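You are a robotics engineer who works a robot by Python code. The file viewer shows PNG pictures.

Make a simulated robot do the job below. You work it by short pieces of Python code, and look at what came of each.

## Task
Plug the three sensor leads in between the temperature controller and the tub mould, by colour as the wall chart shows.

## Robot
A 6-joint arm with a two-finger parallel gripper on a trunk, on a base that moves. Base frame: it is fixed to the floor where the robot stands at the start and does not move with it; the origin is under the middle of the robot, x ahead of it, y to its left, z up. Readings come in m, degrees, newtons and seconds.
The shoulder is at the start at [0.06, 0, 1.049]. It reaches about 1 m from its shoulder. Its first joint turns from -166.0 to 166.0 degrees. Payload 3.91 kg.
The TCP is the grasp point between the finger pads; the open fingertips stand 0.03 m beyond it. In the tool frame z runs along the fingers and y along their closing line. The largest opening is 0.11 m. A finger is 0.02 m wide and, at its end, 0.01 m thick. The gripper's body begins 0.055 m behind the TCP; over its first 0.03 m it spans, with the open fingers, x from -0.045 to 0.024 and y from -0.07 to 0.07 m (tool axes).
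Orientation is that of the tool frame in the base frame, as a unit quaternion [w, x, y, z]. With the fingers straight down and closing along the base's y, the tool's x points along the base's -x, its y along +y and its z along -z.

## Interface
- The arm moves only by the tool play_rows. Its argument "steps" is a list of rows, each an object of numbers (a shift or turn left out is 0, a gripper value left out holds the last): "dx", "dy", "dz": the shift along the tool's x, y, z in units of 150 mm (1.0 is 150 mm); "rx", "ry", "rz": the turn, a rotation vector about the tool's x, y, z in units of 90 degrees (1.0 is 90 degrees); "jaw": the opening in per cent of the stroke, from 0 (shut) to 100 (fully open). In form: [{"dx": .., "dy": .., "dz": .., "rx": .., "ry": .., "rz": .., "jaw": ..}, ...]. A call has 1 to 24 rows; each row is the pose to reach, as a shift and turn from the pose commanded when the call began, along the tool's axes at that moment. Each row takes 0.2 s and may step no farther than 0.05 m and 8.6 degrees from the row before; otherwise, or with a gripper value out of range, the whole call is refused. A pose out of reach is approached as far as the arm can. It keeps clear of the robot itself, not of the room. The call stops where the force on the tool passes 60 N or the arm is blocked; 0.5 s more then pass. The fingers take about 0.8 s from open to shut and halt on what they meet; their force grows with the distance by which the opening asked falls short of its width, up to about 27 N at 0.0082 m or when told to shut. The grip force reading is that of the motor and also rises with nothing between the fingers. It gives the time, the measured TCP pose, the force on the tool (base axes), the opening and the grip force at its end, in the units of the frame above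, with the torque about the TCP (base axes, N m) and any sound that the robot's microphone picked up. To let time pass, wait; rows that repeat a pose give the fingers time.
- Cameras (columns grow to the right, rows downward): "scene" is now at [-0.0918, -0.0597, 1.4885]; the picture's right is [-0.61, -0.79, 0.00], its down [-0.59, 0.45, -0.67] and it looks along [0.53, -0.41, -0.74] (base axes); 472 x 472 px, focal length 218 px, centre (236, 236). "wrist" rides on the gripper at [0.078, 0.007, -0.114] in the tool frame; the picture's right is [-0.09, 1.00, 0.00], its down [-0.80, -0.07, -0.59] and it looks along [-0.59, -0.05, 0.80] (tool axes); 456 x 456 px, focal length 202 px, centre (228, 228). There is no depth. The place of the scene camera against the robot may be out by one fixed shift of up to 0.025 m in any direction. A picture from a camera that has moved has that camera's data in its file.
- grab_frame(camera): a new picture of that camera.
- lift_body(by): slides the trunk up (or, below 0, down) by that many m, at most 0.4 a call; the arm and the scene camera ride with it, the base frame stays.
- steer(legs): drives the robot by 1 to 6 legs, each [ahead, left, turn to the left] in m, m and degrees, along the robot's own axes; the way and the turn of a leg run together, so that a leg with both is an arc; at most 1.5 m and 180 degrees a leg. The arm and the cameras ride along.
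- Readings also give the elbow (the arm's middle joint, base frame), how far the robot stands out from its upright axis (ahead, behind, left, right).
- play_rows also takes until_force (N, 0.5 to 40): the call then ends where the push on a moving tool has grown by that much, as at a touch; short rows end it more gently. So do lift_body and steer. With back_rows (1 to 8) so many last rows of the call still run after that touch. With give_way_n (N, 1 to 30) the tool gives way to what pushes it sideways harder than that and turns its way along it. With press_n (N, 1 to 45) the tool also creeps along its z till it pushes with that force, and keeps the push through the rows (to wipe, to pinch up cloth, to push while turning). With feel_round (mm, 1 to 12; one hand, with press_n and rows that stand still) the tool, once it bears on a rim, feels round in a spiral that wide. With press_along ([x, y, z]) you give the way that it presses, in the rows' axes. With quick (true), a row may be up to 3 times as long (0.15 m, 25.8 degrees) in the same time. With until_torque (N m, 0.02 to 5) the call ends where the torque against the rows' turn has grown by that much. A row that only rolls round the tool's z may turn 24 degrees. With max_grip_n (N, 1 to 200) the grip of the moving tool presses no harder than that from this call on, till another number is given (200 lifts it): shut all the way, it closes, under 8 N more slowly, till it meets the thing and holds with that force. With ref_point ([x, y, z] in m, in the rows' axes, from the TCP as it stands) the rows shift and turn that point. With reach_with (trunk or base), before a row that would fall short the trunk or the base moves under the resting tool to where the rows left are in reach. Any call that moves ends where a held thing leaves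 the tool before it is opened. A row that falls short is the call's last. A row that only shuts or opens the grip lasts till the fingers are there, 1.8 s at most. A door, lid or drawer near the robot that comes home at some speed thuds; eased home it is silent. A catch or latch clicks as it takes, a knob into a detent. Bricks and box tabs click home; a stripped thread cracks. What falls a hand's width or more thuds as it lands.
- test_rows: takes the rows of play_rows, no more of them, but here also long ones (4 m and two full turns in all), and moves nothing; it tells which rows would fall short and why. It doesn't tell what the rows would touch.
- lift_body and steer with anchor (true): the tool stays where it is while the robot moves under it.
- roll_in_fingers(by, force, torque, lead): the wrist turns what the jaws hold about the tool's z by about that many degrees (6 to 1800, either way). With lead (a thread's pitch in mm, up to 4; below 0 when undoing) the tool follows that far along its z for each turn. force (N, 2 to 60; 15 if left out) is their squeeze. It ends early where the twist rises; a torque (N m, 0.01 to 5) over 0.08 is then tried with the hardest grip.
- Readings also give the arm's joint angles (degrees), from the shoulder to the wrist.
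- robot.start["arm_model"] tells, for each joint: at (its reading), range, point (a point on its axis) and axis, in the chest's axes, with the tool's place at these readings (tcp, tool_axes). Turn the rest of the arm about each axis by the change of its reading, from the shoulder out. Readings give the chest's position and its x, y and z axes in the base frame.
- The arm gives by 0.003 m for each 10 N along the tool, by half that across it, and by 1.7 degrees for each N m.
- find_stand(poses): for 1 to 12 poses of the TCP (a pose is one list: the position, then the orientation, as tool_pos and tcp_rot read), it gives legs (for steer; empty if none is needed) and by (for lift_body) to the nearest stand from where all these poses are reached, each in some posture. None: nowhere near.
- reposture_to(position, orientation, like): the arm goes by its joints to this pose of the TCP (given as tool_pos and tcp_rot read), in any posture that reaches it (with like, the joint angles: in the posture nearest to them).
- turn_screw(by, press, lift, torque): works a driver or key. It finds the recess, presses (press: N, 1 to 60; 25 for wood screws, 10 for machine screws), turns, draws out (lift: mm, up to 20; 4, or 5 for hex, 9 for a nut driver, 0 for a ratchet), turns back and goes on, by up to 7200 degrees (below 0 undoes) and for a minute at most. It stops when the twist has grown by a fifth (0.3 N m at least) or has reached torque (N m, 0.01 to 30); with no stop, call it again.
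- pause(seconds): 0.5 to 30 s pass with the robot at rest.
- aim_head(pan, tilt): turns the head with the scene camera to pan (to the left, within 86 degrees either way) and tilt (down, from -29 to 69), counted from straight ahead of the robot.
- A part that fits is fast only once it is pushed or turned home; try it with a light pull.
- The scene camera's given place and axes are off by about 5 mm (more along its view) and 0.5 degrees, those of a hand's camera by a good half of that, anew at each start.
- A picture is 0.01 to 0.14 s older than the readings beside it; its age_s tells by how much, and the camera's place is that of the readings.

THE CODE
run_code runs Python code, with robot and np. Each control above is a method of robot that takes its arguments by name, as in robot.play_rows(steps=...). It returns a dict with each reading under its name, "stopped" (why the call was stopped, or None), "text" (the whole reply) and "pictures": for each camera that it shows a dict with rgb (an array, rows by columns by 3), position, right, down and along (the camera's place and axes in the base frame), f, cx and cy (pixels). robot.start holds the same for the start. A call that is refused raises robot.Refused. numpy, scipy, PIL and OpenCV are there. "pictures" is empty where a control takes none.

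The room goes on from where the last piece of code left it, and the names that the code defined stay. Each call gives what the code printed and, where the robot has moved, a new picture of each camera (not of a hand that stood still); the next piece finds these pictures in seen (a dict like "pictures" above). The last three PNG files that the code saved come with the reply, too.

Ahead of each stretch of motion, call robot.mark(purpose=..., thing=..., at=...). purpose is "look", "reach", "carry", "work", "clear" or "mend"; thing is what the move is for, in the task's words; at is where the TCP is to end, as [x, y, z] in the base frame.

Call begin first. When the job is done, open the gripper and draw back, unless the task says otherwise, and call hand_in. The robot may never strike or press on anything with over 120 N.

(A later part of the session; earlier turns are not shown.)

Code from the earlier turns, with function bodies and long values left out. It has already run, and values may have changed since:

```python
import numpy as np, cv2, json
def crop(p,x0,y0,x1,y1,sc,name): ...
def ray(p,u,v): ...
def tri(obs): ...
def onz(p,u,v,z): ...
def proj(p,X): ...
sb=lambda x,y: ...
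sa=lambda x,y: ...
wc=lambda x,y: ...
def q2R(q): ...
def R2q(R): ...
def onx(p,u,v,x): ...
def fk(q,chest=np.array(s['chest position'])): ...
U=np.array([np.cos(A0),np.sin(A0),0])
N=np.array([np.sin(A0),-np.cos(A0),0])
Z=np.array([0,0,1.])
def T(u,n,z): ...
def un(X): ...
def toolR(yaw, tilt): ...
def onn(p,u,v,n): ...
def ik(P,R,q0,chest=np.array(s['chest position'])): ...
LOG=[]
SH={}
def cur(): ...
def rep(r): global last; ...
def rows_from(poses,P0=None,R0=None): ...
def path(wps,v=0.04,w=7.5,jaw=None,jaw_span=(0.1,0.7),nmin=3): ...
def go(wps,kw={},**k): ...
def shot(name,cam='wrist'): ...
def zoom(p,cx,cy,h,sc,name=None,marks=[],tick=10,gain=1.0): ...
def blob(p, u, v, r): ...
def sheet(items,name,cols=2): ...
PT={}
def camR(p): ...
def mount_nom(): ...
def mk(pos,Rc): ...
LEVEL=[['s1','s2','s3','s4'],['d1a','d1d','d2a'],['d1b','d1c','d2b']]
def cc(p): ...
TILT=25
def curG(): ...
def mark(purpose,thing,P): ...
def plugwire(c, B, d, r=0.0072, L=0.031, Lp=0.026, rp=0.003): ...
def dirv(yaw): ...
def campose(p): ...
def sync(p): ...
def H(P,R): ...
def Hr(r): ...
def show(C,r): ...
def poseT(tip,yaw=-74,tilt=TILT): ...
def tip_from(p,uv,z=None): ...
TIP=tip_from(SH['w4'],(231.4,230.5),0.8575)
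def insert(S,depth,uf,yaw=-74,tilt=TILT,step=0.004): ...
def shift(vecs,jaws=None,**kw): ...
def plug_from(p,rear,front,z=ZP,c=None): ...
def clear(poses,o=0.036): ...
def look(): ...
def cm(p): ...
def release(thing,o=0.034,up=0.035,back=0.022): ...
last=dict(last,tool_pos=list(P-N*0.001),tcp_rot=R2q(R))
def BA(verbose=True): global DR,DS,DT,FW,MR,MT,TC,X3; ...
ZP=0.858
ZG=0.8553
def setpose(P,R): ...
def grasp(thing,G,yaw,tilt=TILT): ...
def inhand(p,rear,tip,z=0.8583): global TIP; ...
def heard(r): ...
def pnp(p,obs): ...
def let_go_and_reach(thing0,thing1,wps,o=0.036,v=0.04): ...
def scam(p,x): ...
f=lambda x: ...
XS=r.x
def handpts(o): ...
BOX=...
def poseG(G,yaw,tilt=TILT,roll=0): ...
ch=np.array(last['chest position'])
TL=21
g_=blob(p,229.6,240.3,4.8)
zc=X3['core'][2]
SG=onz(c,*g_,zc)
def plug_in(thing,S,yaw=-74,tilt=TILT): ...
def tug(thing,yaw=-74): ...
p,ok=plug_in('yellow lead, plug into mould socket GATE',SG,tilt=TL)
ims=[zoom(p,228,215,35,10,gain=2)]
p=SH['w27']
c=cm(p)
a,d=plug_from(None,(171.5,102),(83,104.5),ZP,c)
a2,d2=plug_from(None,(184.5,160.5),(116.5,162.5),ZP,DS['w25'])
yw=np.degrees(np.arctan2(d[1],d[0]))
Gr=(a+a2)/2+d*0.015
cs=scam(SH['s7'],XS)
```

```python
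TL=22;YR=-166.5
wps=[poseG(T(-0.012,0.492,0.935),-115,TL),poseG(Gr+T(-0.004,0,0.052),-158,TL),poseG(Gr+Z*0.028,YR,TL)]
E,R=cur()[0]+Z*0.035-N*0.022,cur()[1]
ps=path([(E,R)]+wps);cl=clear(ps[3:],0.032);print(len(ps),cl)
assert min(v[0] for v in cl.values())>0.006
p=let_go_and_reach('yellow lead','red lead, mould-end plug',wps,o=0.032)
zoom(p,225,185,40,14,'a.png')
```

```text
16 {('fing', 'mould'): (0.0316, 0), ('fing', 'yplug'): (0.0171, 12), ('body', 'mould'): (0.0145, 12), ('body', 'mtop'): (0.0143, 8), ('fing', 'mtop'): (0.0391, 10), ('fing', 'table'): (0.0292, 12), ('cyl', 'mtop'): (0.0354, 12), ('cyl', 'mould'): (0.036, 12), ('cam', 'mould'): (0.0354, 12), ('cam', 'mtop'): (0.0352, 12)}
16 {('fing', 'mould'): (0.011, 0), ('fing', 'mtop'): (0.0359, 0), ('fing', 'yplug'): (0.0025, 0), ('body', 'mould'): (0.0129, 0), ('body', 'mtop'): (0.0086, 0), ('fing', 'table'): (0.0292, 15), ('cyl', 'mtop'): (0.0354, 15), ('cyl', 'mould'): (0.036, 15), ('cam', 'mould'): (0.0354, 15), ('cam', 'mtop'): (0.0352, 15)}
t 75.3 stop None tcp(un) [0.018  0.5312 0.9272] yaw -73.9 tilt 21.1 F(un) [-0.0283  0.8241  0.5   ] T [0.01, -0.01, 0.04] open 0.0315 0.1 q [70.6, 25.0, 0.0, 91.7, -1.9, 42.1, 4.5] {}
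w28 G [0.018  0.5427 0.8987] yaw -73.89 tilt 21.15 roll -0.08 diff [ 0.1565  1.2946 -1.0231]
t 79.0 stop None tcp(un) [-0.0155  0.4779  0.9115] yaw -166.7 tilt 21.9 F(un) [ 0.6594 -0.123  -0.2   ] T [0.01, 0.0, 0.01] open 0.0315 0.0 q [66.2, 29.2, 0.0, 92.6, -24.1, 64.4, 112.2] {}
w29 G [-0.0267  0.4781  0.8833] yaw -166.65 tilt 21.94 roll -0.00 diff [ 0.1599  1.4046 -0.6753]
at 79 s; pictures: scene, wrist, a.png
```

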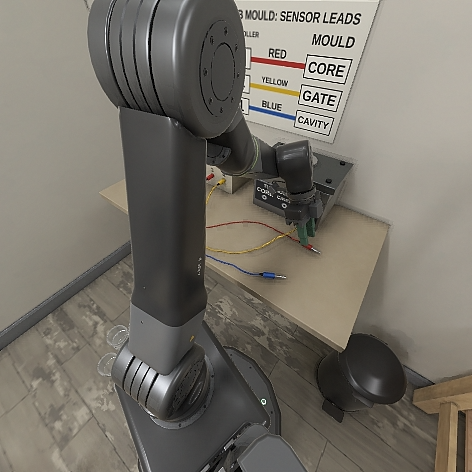

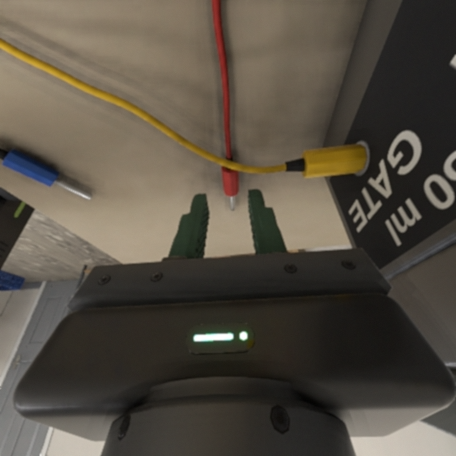

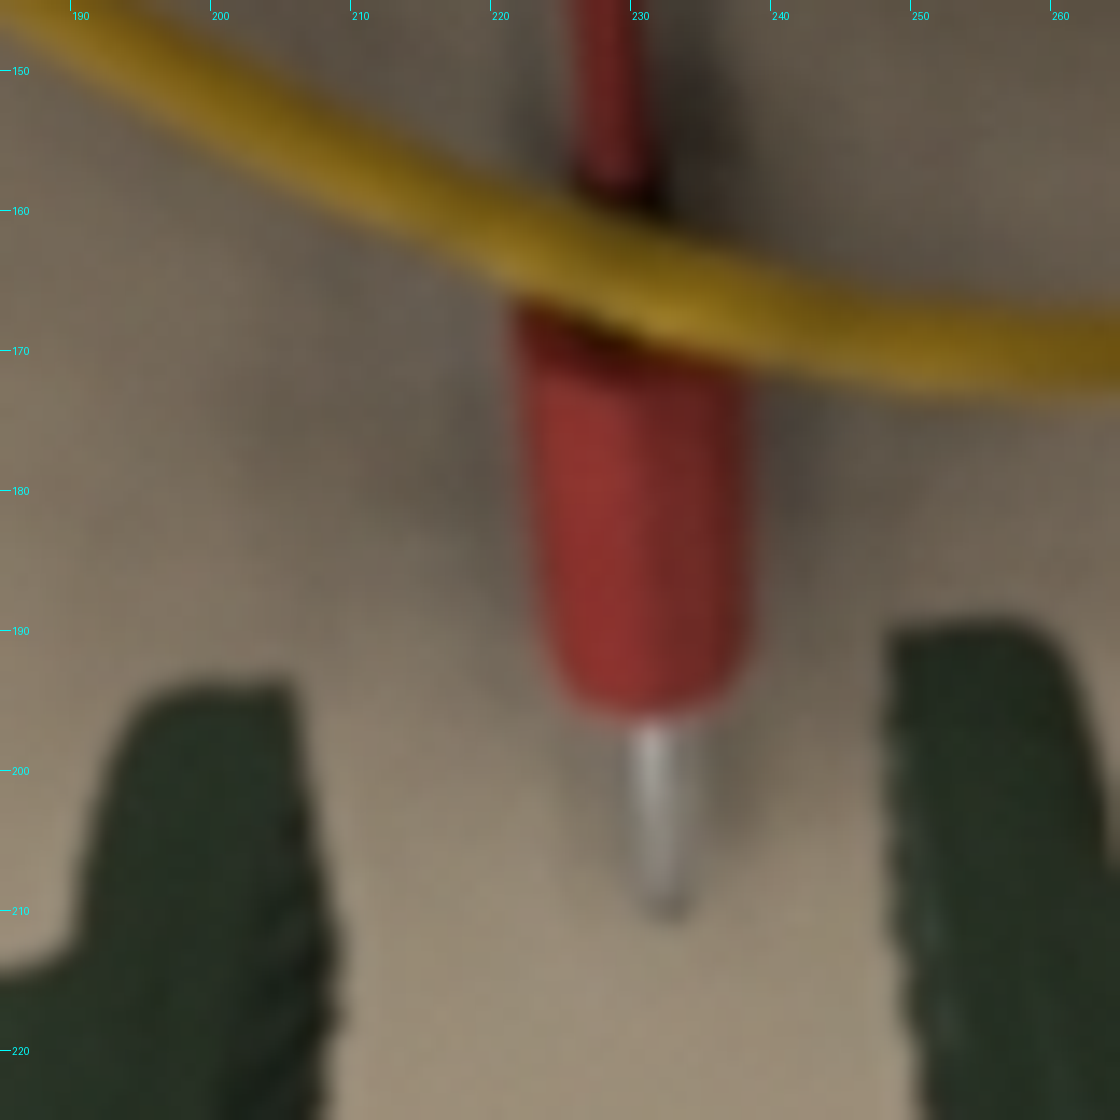

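```python
a,d=plug_from(None,(229.7,166.3),(232.4,209.8),ZP,cm(p))
G=a+d*0.015;G[2]=ZG;yw=np.degrees(np.arctan2(d[1],d[0]));print(un(G),yw)
assert np.linalg.norm(G-Gr)<0.004
G=(G+Gr)/2
p=grasp('red lead, mould-end plug',G,-167.5,TL)
zoom(p,228,208,40,14,'a.png',gain=2)
```

```text
rear [-0.0122  0.4823  0.858 ] front [-0.072   0.4777  0.858 ] len 0.0600 yaw -168.5
[-0.0272  0.4811  0.8553] -168.46098231500142
t 80.6 stop None tcp(un) [-0.0173  0.4811  0.8841] yaw -167.6 tilt 21.9 F(un) [-0.0551  0.1923 -0.5   ] T [0.0, 0.0, 0.01] open 0.0315 0.0 q [66.4, 31.9, 0.0, 93.7, -24.7, 61.2, 114.5] {}
t 81.3 stop None tcp(un) [-0.017   0.4816  0.8839] yaw -167.6 tilt 21.9 F(un) [ 0.2877  0.8107 -0.1   ] T [0.02, -0.04, -0.01] open 0.0137 27.2 q [66.3, 32.0, 0.0, 93.6, -24.7, 61.4, 114.5] {}
w30 G [-0.0271  0.4803  0.8565] yaw -167.61 tilt 21.96 roll -0.12 diff [ 2.2009 -1.086   0.8833]
at 81 s; pictures: scene, wrist, a.png
```

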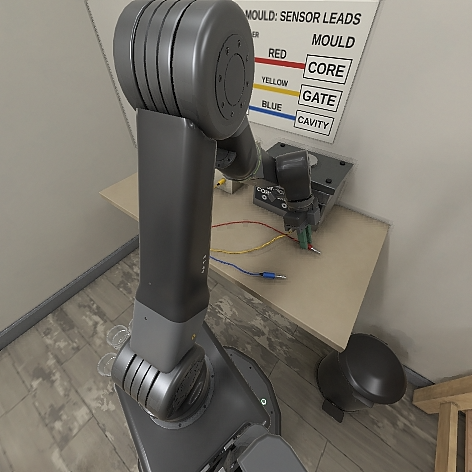

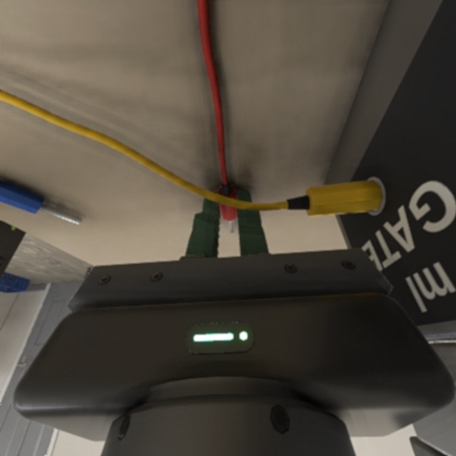

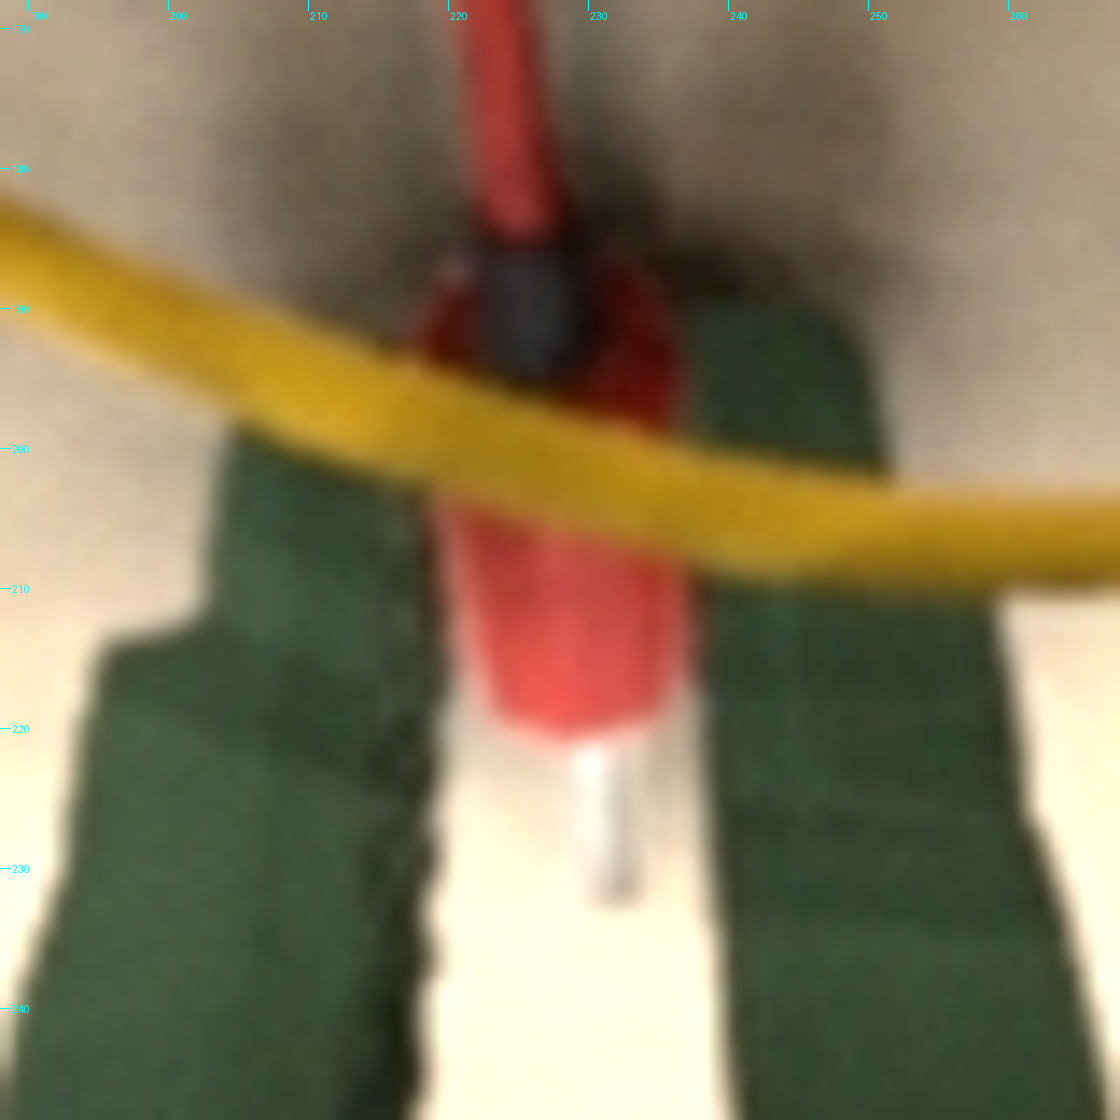

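```python
inhand(p,(226.5,192.5),(231.7,231.4),0.8585)
SC=X3['core'].copy()
end=poseT(SC-N*0.015,-74,TL)
ps=path([poseG(T(-0.033,0.466,0.882),-157,TL),poseG(T(-0.022,0.432,0.918),-122,TL),poseG(T(0.07,0.422,0.93),-92,TL),poseT(SC-N*0.045-U*0.006+Z*0.004,-76,TL),end],v=0.03)
cl=clear(ps,0.014);print(len(ps),cl);assert min(v[0] for k,v in cl.items() if k[1]!='table')>0.006
mark('carry','red lead, plug to mould socket CORE',end[0])
rep(robot.play_rows(steps=rows_from(ps)))
p=look();c=cm(p);P,R=cur()
zoom(p,228,215,40,14,'a.png',marks=[proj(c,SC),proj(c,P+R@TIP)],gain=1.5)
print(proj(c,SC),proj(c,P+R@TIP),un(P+R@TIP))
shot('s8','scene');zoom(SH['s8'],260,235,90,6,'c.png')
```

```text
in hand rear [ 0.0122 -0.      0.0229] tip [-0.0419 -0.0003  0.0448] len 0.05840580684779108
17 {('fing', 'table'): (0.0102, 0), ('fing', 'yplug'): (0.0109, 0), ('body', 'mould'): (0.0207, 0), ('body', 'mtop'): (0.0211, 0), ('body', 'yplug'): (0.0251, 0), ('cyl', 'mtop'): (0.0364, 0)}
t 85.3 stop None tcp(un) [0.1689 0.4853 0.9263] yaw -74.0 tilt 21.8 F(un) [ 0.3435 -0.1096 -0.4   ] T [-0.02, 0.01, 0.0] open 0.0137 26.9 q [49.2, 21.5, 0.0, 99.2, -14.1, 40.2, 34.1] {}
w31 G [0.169  0.4973 0.8983] yaw -74.04 tilt 21.83 roll 0.00 diff [ 0.2273  1.7651 -0.2689]
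[232.626  238.0125] [231.7 231.4] [0.1687 0.5417 0.9002]
at 85 s; pictures: scene, wrist, a.png, c.png
```

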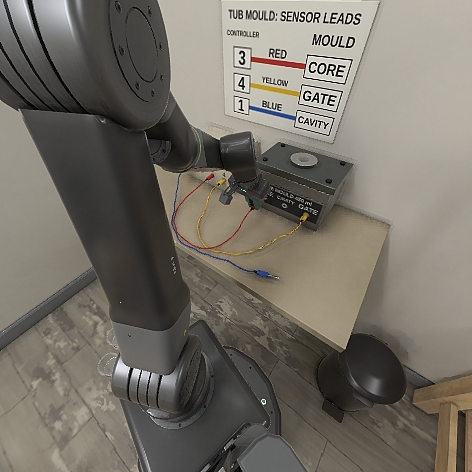

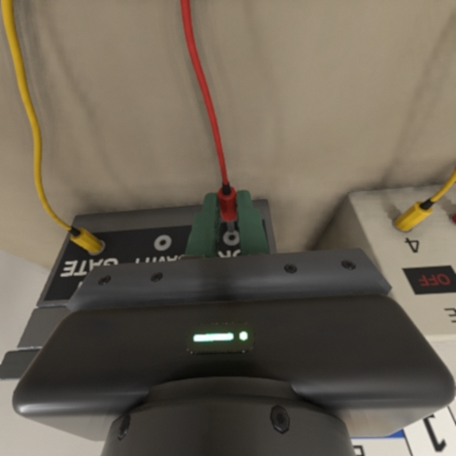

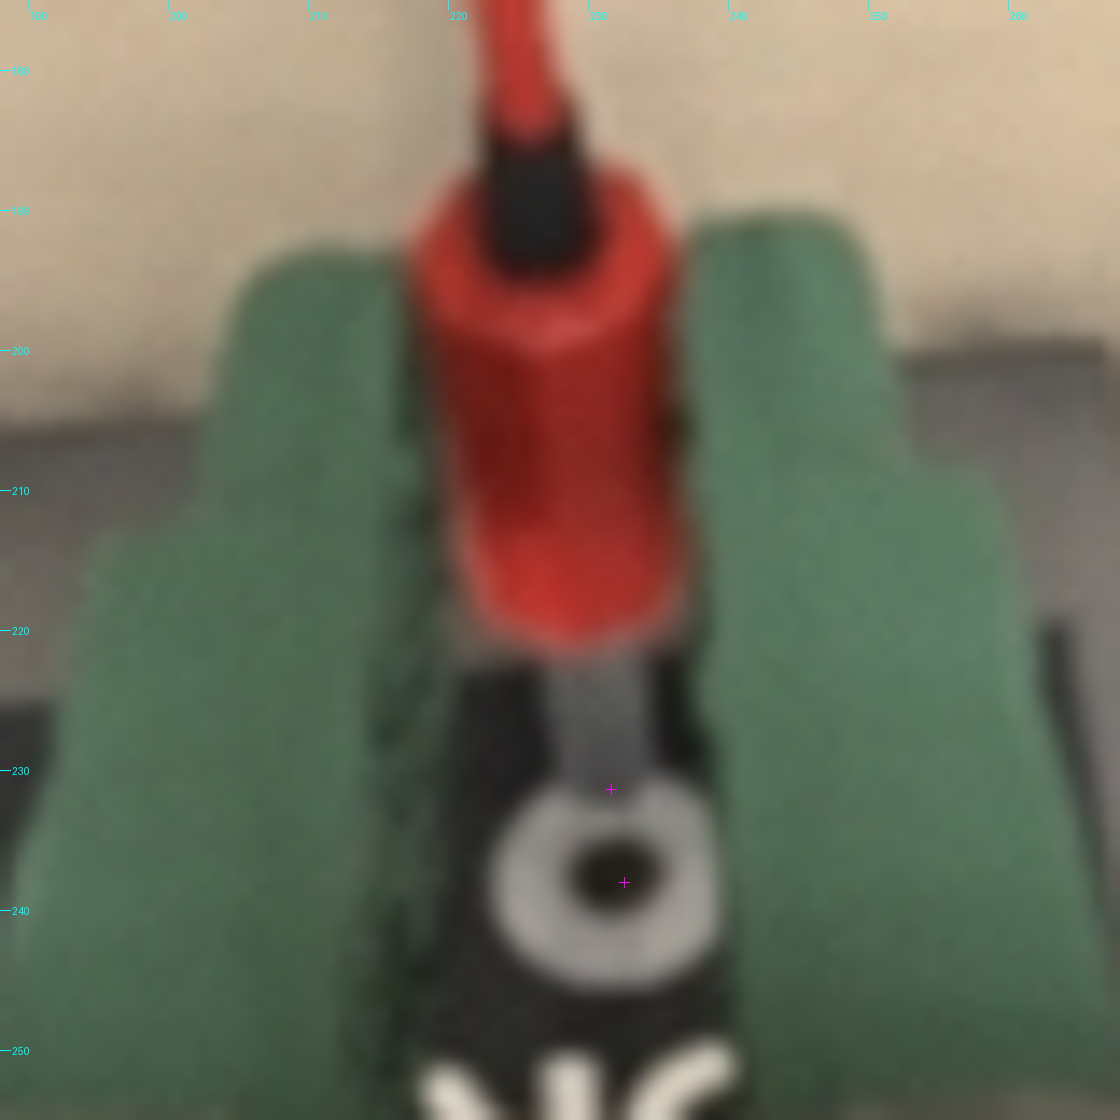

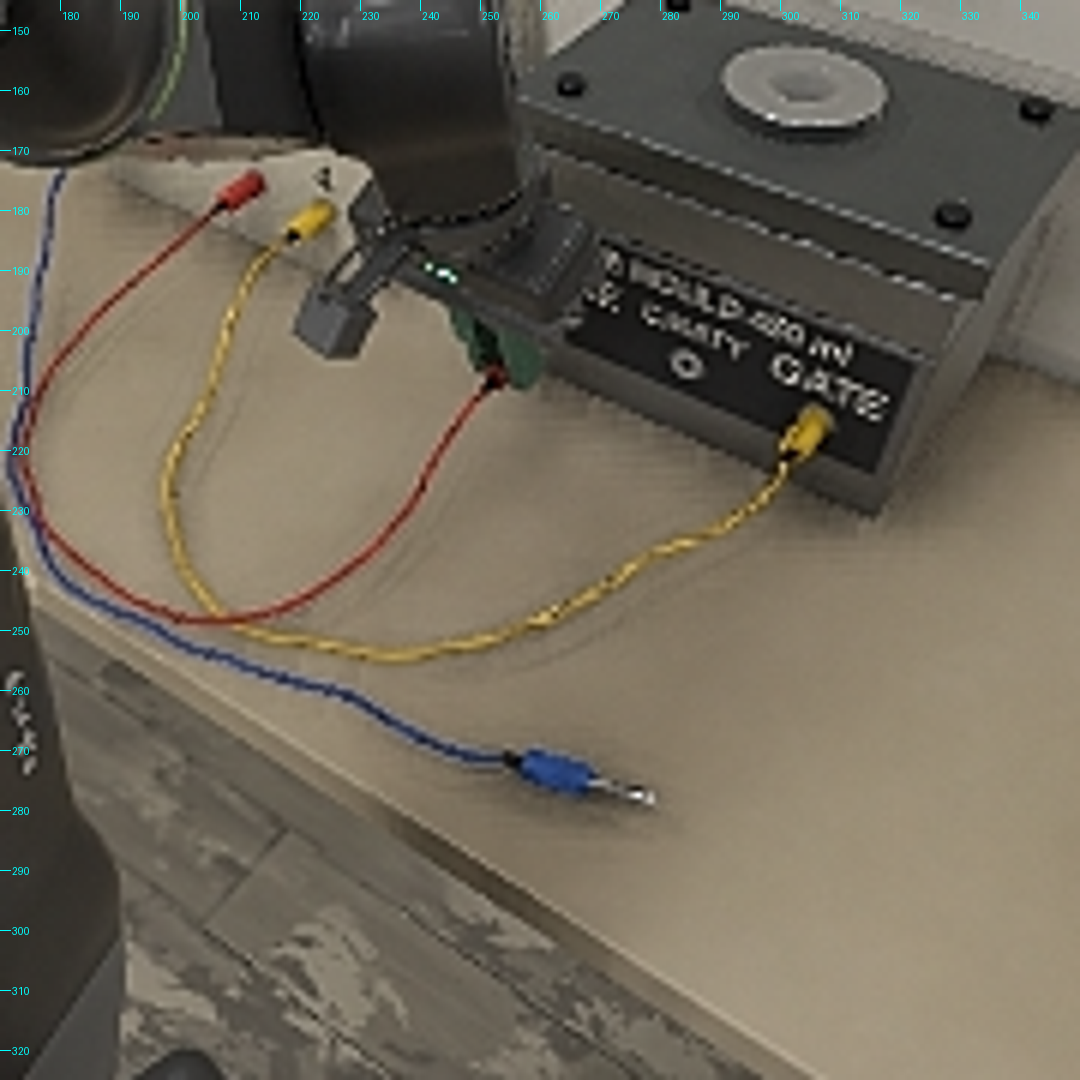

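```python
inhand(SH['w30'],(226.5,192.5),(231.2,231.4),0.8583)
S=onn(cm(p),231.9,237.5,SC@N);print(un(S))
p,ok=plug_in('red lead, plug into mould socket CORE',S,tilt=TL)
ims=[zoom(p,228,215,35,10,gain=2)]
if ok:
    p=tug('red lead, light pull at CORE');ims.append(zoom(p,228,215,35,10,gain=2))
sheet(ims,'a.png')
shot('s9','scene');zoom(SH['s9'],262,273,24,20,'c.png',tick=5)
```

```text
in hand rear [ 0.0121 -0.      0.0232] tip [-0.0421 -0.0008  0.0451] len 0.05845266746073841
[0.168  0.5547 0.9   ]
t 87.5 stop None tcp(un) [0.1682 0.5144 0.9265] yaw -73.5 tilt 22.3 F(un) [ 0.2226 -2.953   1.4   ] T [0.0, -0.04, 0.07] open 0.0137 26.9 q [50.8, 24.3, 0.0, 95.2, -13.3, 40.4, 31.3] {}
[]
t 89.2 stop None tcp(un) [0.169  0.5288 0.9268] yaw -73.6 tilt 21.7 F(un) [ -1.6909 -12.9685   1.1   ] T [0.26, 0.11, -0.05] open 0.0137 26.5 q [51.6, 26.2, 0.0, 92.1, -12.2, 42.1, 29.6] {}
['heard: snap']
w32 G [0.1684 0.5395 0.8988] yaw -73.63 tilt 21.74 roll -0.19 diff [-1.2244 -0.8135 -0.2035]
tip-socket [-0.0953 29.4526  0.437 ]
t 90.6 stop None tcp(un) [0.1676 0.527  0.9263] yaw -74.0 tilt 22.5 F(un) [-2.5996  3.6238  0.3   ] T [-0.1, 0.04, -0.02] open 0.0137 26.4 q [51.3, 25.8, 0.0, 93.1, -13.4, 40.9, 31.1] {}
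[]
w33 G [0.1679 0.5386 0.8989] yaw -73.94 tilt 22.53 roll -0.26 diff [0.8064 0.1325 0.5633]
at 91 s; pictures: scene, wrist, a.png, c.png
```

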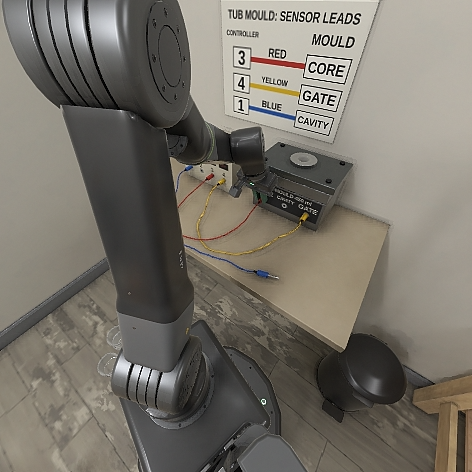

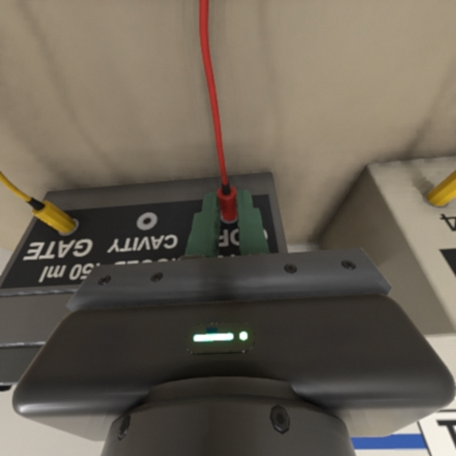

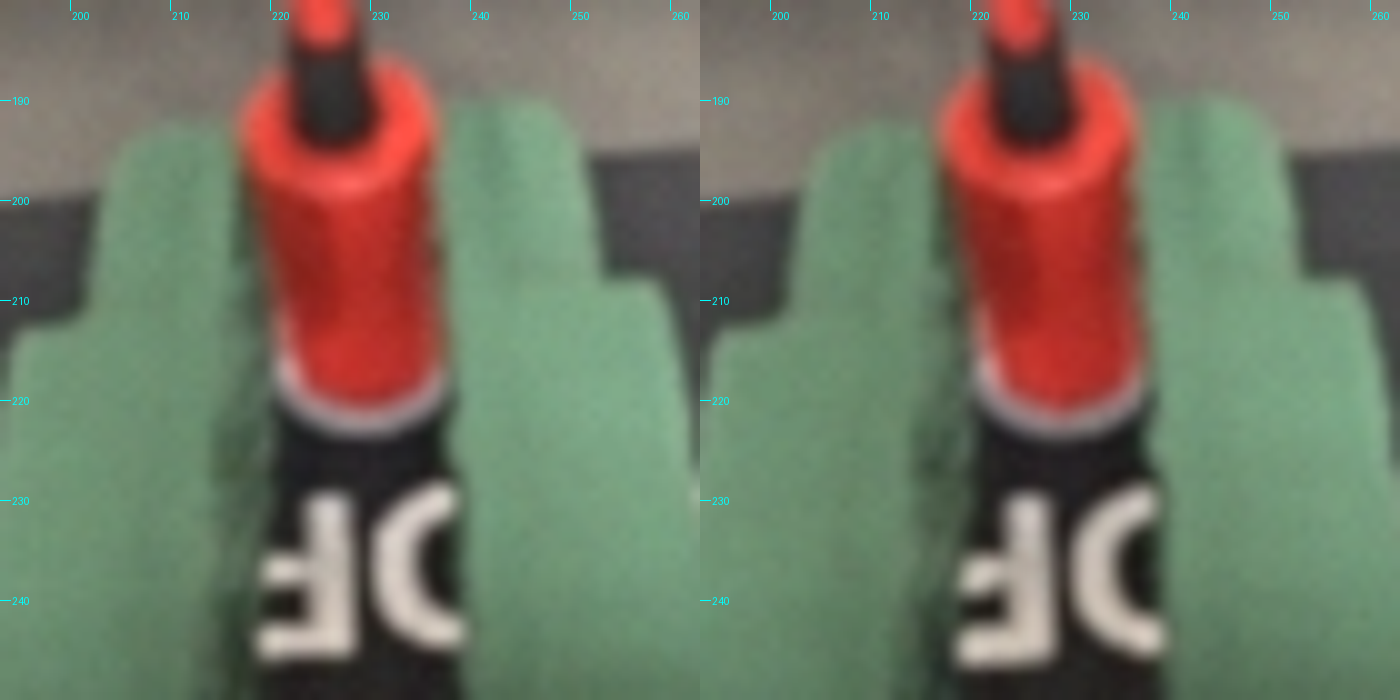

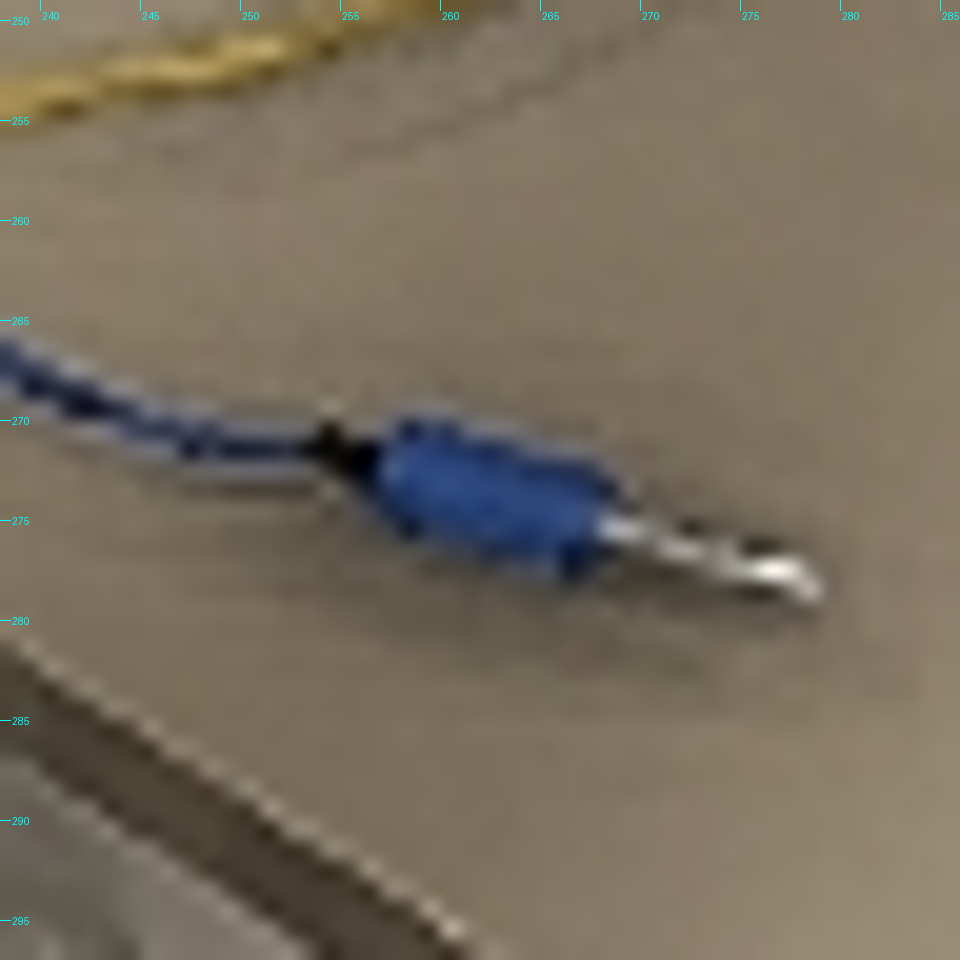

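```python
a,d=plug_from(None,(257.2,272.4),(279.2,278.3),ZP,scam(SH['s9'],XS))
Gb=a+d*0.015-U*0.003;Gb[2]=ZG;YB=np.degrees(np.arctan2(d[1],d[0]));print(un(Gb),YB)
wps=[poseG(T(0.10,0.42,0.945),-108,TL),poseG(Gb+T(0.004,0.008,0.055),YB+5,TL),poseG(Gb+Z*0.028,YB,TL)]
E,R=cur()[0]+Z*0.035-N*0.022,cur()[1]
ps=path([(E,R)]+wps);cl=clear(ps,0.034);print(len(ps),cl)
t=robot.test_rows(steps=rows_from(ps+[(*poseG(Gb,YB,TL),None)]));print(t['text'])
q=last['joint angles']
for i,x in enumerate(ps):
    q,e=ik(x[0],x[1],q,ch)
    if i%4==0 or i==len(ps)-1: print(np.round(q),round(e,4))
```

```text
rear [0.0435 0.3184 0.858 ] front [-0.0121  0.3371  0.858 ] len 0.0586 yaw -145.4
[0.0262 0.3232 0.8553] -145.3907572523116
13 {('fing', 'mould'): (0.0137, 0), ('fing', 'mtop'): (0.0393, 0), ('body', 'mould'): (0.017, 0), ('body', 'mtop'): (0.0134, 0), ('fing', 'table'): (0.0292, 12)}
every row is in reach
[ 51.  24.   0.  93. -13.  43.  31.] 0.0
[ 48.  13.   0. 102. -21.  51.  59.] 0.0
[ 50.   6.   0. 113. -25.  58.  87.] 0.0
[ 52.   8.   0. 122. -27.  55. 110.] 0.0
at 91 s; pictures: scene, wrist
```

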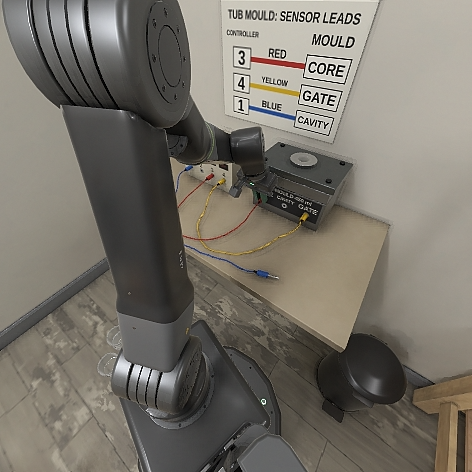

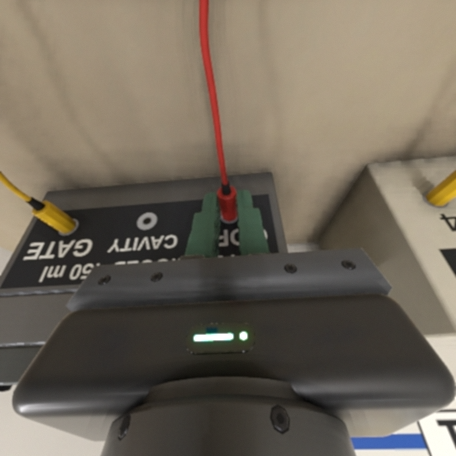

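```python
p=let_go_and_reach('red lead','blue lead, mould-end plug',wps,o=0.034)
zoom(p,225,185,40,14,'a.png')
```

```text
13 {('fing', 'mould'): (0.0136, 0), ('fing', 'mtop'): (0.0393, 0), ('body', 'mould'): (0.017, 0), ('body', 'mtop'): (0.0134, 0), ('fing', 'table'): (0.0292, 12)}
t 92.2 stop None tcp(un) [0.1688 0.5266 0.9272] yaw -74.0 tilt 22.4 F(un) [-0.4524 -0.962   0.3   ] T [-0.02, -0.02, -0.05] open 0.0336 0.1 q [51.3, 25.8, 0.0, 93.0, -13.3, 41.2, 31.2] {}
w34 G [0.1682 0.538  0.8993] yaw -73.94 tilt 22.43 roll -0.32 diff [-0.966  -0.1375 -0.3688]
t 95.3 stop None tcp(un) [0.0371 0.3189 0.9101] yaw -145.3 tilt 21.6 F(un) [-0.646   0.4389 -0.4   ] T [0.02, -0.01, 0.0] open 0.0336 0.0 q [51.4, 8.1, 0.0, 121.3, -26.6, 55.3, 110.1] {}
w35 G [0.0273 0.3219 0.8817] yaw -145.33 tilt 21.62 roll -0.10 diff [ 1.3568 -0.9838 -1.0823]
at 95 s; pictures: scene, wrist, a.png
```

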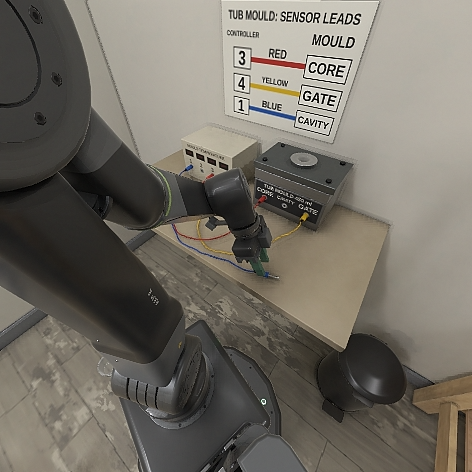

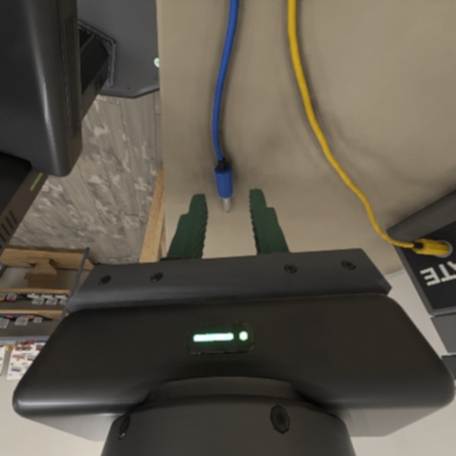

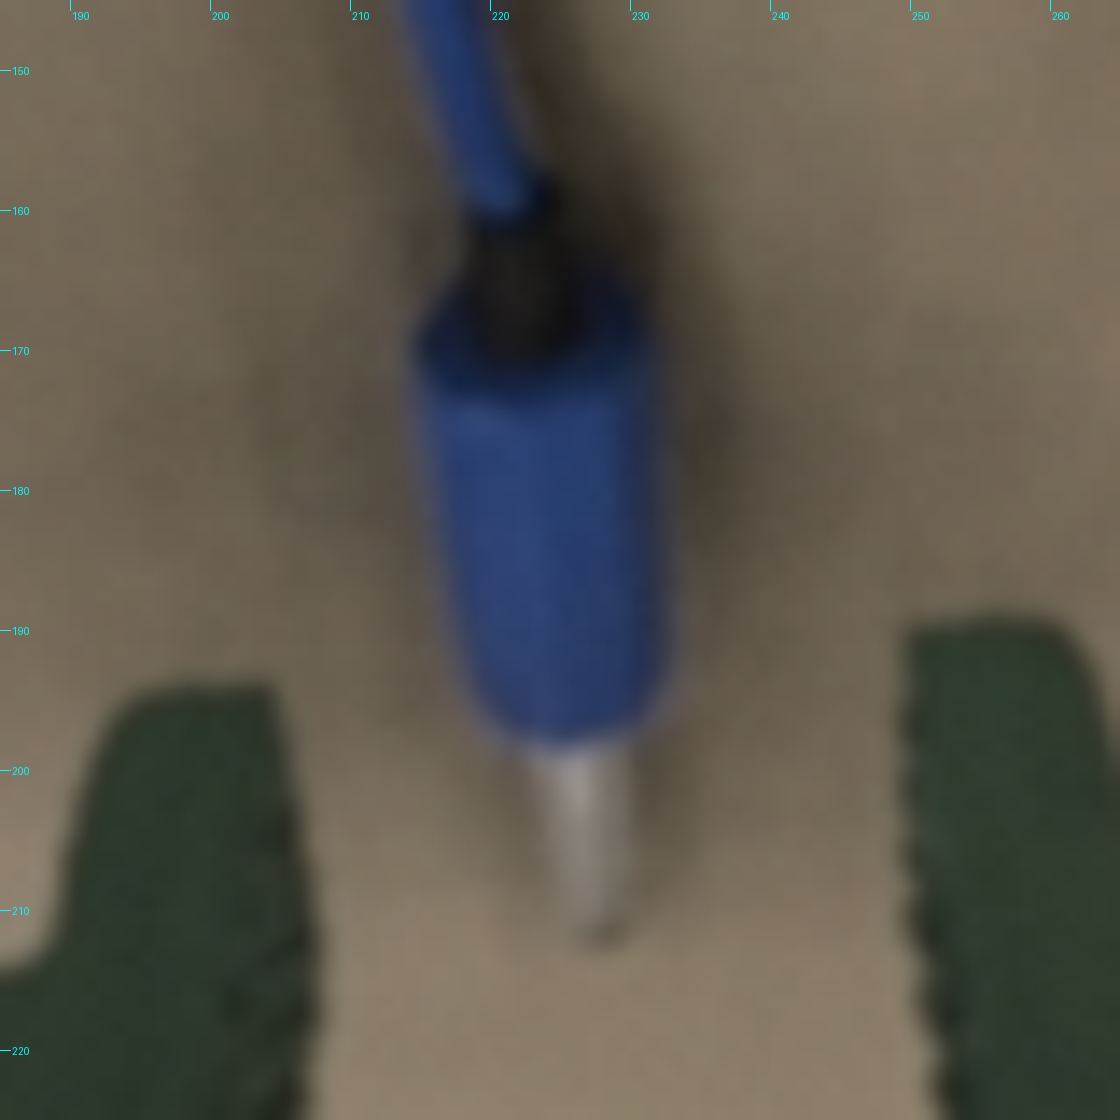

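```python
a,d=plug_from(None,(222.8,168.6),(227.7,211.7),ZP,cm(p))
G=a+d*0.015;G[2]=ZG;yw=np.degrees(np.arctan2(d[1],d[0]));print(un(G),yw)
p=grasp('blue lead, mould-end plug',G,yw,TL)
zoom(p,228,208,40,14,'a.png',gain=2)
```

```text
rear [0.0403 0.3151 0.858 ] front [-0.0167  0.333   0.858 ] len 0.0598 yaw -146.5
[0.026  0.3196 0.8553] -146.5433603863507
t 97.0 stop None tcp(un) [0.0351 0.317  0.8832] yaw -146.1 tilt 22.1 F(un) [ 0.1929 -0.6729 -0.4   ] T [0.0, 0.01, 0.01] open 0.0336 0.0 q [51.9, 11.4, 0.0, 124.2, -29.2, 50.1, 114.5] {}
t 97.7 stop None tcp(un) [0.0353 0.3173 0.8836] yaw -146.2 tilt 22.0 F(un) [-0.082  -0.4396  0.5   ] T [-0.03, -0.01, 0.01] open 0.0137 26.6 q [51.9, 11.4, 0.0, 124.1, -29.1, 50.2, 114.3] {}
w36 G [0.0244 0.3205 0.8556] yaw -146.19 tilt 22.02 roll -0.09 diff [-0.2855 -0.3931 -0.3322]
at 98 s; pictures: scene, wrist, a.png
```

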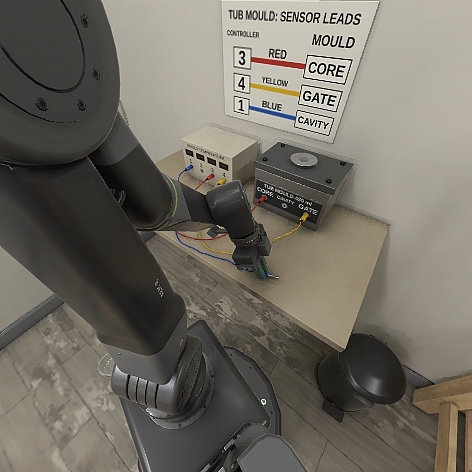

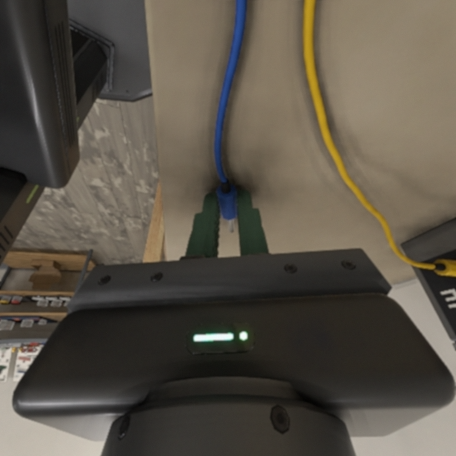

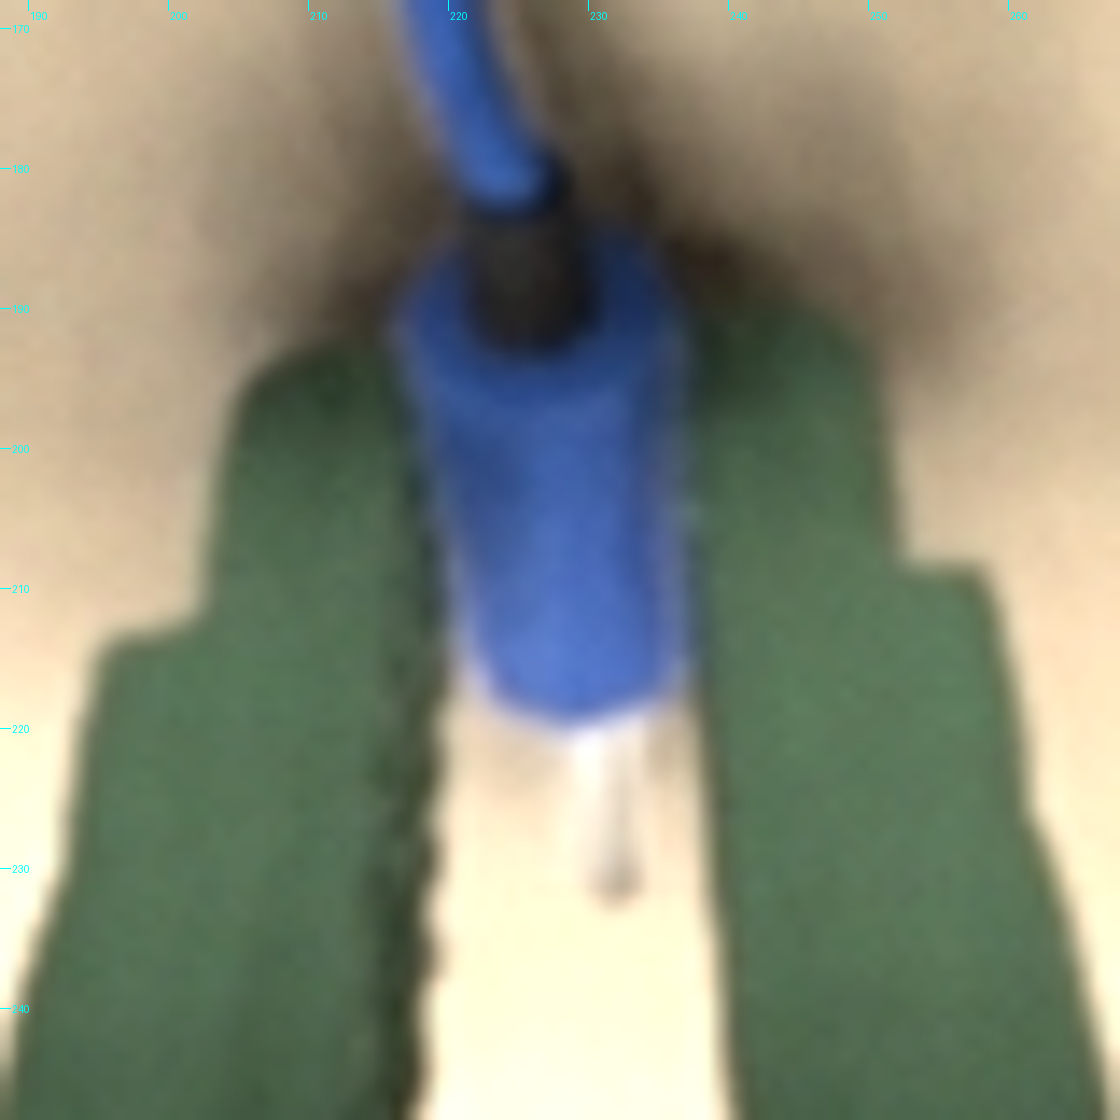

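```python
inhand(p,(226.2,190.7),(231.6,231.2),0.858)
SV=X3['cav'].copy()
BOX['rplug']=([0.16,0.46,0.85],[0.177,0.555,0.909])
end=poseT(SV-N*0.015,-74,TL)
ps=path([poseG(T(0.03,0.33,0.895),-138,TL),poseG(T(0.065,0.39,0.935),-102,TL),poseT(SV-N*0.045+Z*0.008,-77,TL),end],v=0.03)
cl=clear(ps,0.014);print(len(ps),cl);assert min(v[0] for k,v in cl.items() if k[1]!='table')>0.006
mark('carry','blue lead, plug to mould socket CAVITY',end[0])
rep(robot.play_rows(steps=rows_from(ps)))
p=look();c=cm(p);P,R=cur()
zoom(p,228,215,40,14,'a.png',marks=[proj(c,SV),proj(c,P+R@TIP)],gain=1.5)
print(proj(c,SV),proj(c,P+R@TIP),un(P+R@TIP))
```

```text
in hand rear [ 0.0144 -0.      0.0216] tip [-0.0411 -0.0003  0.0441] len 0.059887914318963426
13 {('fing', 'table'): (0.0143, 0), ('fing', 'yplug'): (0.0334, 12), ('fing', 'rplug'): (0.0385, 11)}
t 100.9 stop None tcp(un) [0.0915 0.4852 0.9256] yaw -74.4 tilt 22.4 F(un) [-0.2615  0.5492 -0.1   ] T [-0.02, 0.04, 0.0] open 0.0137 27.5 q [59.4, 19.5, 0.0, 101.2, -8.9, 37.9, 21.0] {}
w37 G [0.0923 0.4966 0.8978] yaw -74.37 tilt 22.37 roll 0.25 diff [ 1.468  -0.0382 -0.0754]
[234.8873 238.2248] [231.6 231.2] [0.0917 0.54   0.9005]
at 101 s; pictures: scene, wrist, a.png
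```

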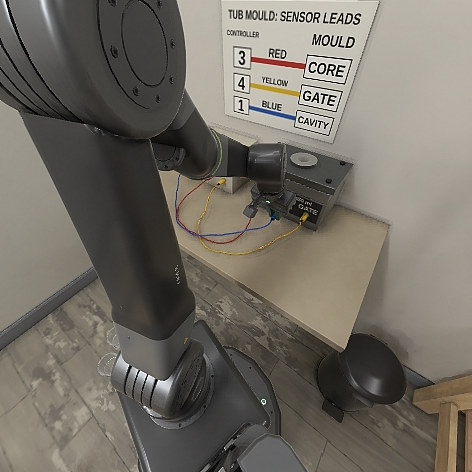

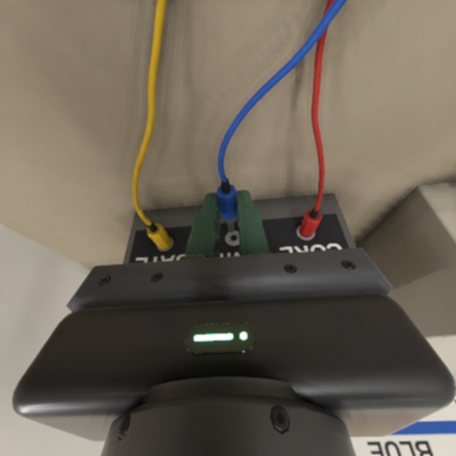

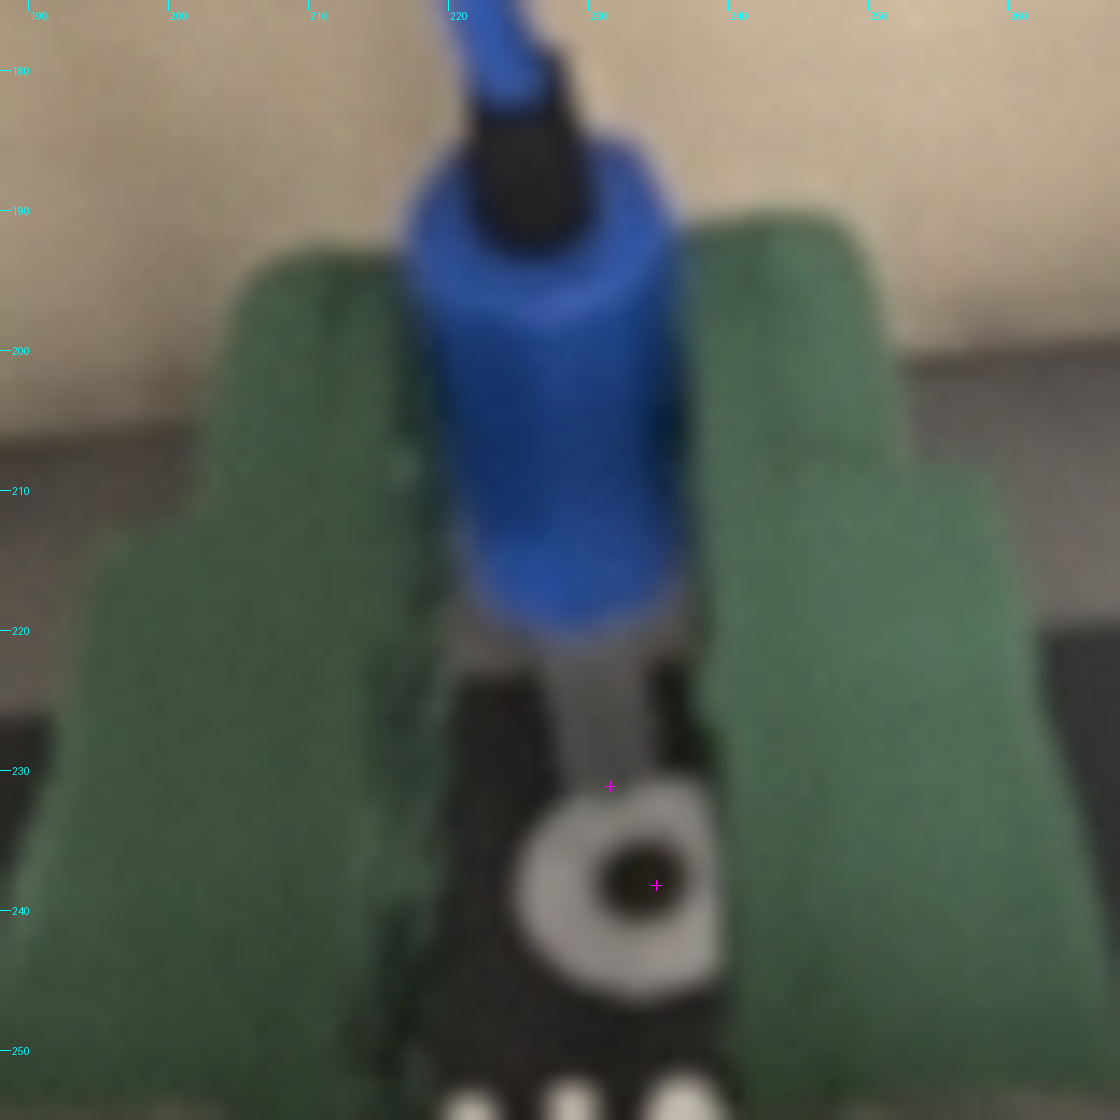

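```python
inhand(SH['w36'],(226.2,190.7),(231.4,231.0),0.858)
S=onn(cm(p),233.8,238.0,SV@N);print(un(S))
p,ok=plug_in('blue lead, plug into mould socket CAVITY',S,tilt=TL)
ims=[zoom(p,228,215,35,10,gain=2)]
if ok:
    p=tug('blue lead, light pull at CAVITY');ims.append(zoom(p,228,215,35,10,gain=2))
sheet(ims,'a.png')
```

```text
in hand rear [ 0.0144 -0.      0.0216] tip [-0.0407 -0.0005  0.0439] len 0.05946854581740385
[0.0929 0.5549 0.9003]
t 103.1 stop None tcp(un) [0.0945 0.5175 0.9253] yaw -74.4 tilt 21.7 F(un) [-3.4436 -4.3164 -0.9   ] T [0.07, 0.14, -0.19] open 0.0137 27.2 q [59.9, 23.5, 0.0, 95.7, -9.2, 40.2, 20.2] {}
[]
t 104.8 stop None tcp(un) [0.094  0.5324 0.927 ] yaw -74.2 tilt 21.1 F(un) [ -4.644 -13.191   0.1  ] T [0.21, 0.16, -0.12] open 0.0137 27.3 q [60.6, 25.4, 0.0, 92.5, -8.1, 42.0, 18.5] {}
['heard: snap']
w38 G [0.094  0.543  0.8989] yaw -74.14 tilt 21.14 roll -0.60 diff [ 0.7414 -0.582  -0.1426]
tip-socket [ 0.6035 31.0857  0.3086]
t 106.2 stop None tcp(un) [0.0932 0.5318 0.9254] yaw -74.1 tilt 21.9 F(un) [-5.5957  5.3655 -1.5   ] T [-0.1, 0.11, -0.2] open 0.0137 27.0 q [60.5, 25.0, 0.0, 93.4, -8.6, 40.7, 19.0] {}
[]
w39 G [0.0929 0.5426 0.8976] yaw -74.12 tilt 21.85 roll -0.55 diff [-0.1544 -0.6791  0.0636]
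at 106 s; pictures: scene, wrist, a.png
```

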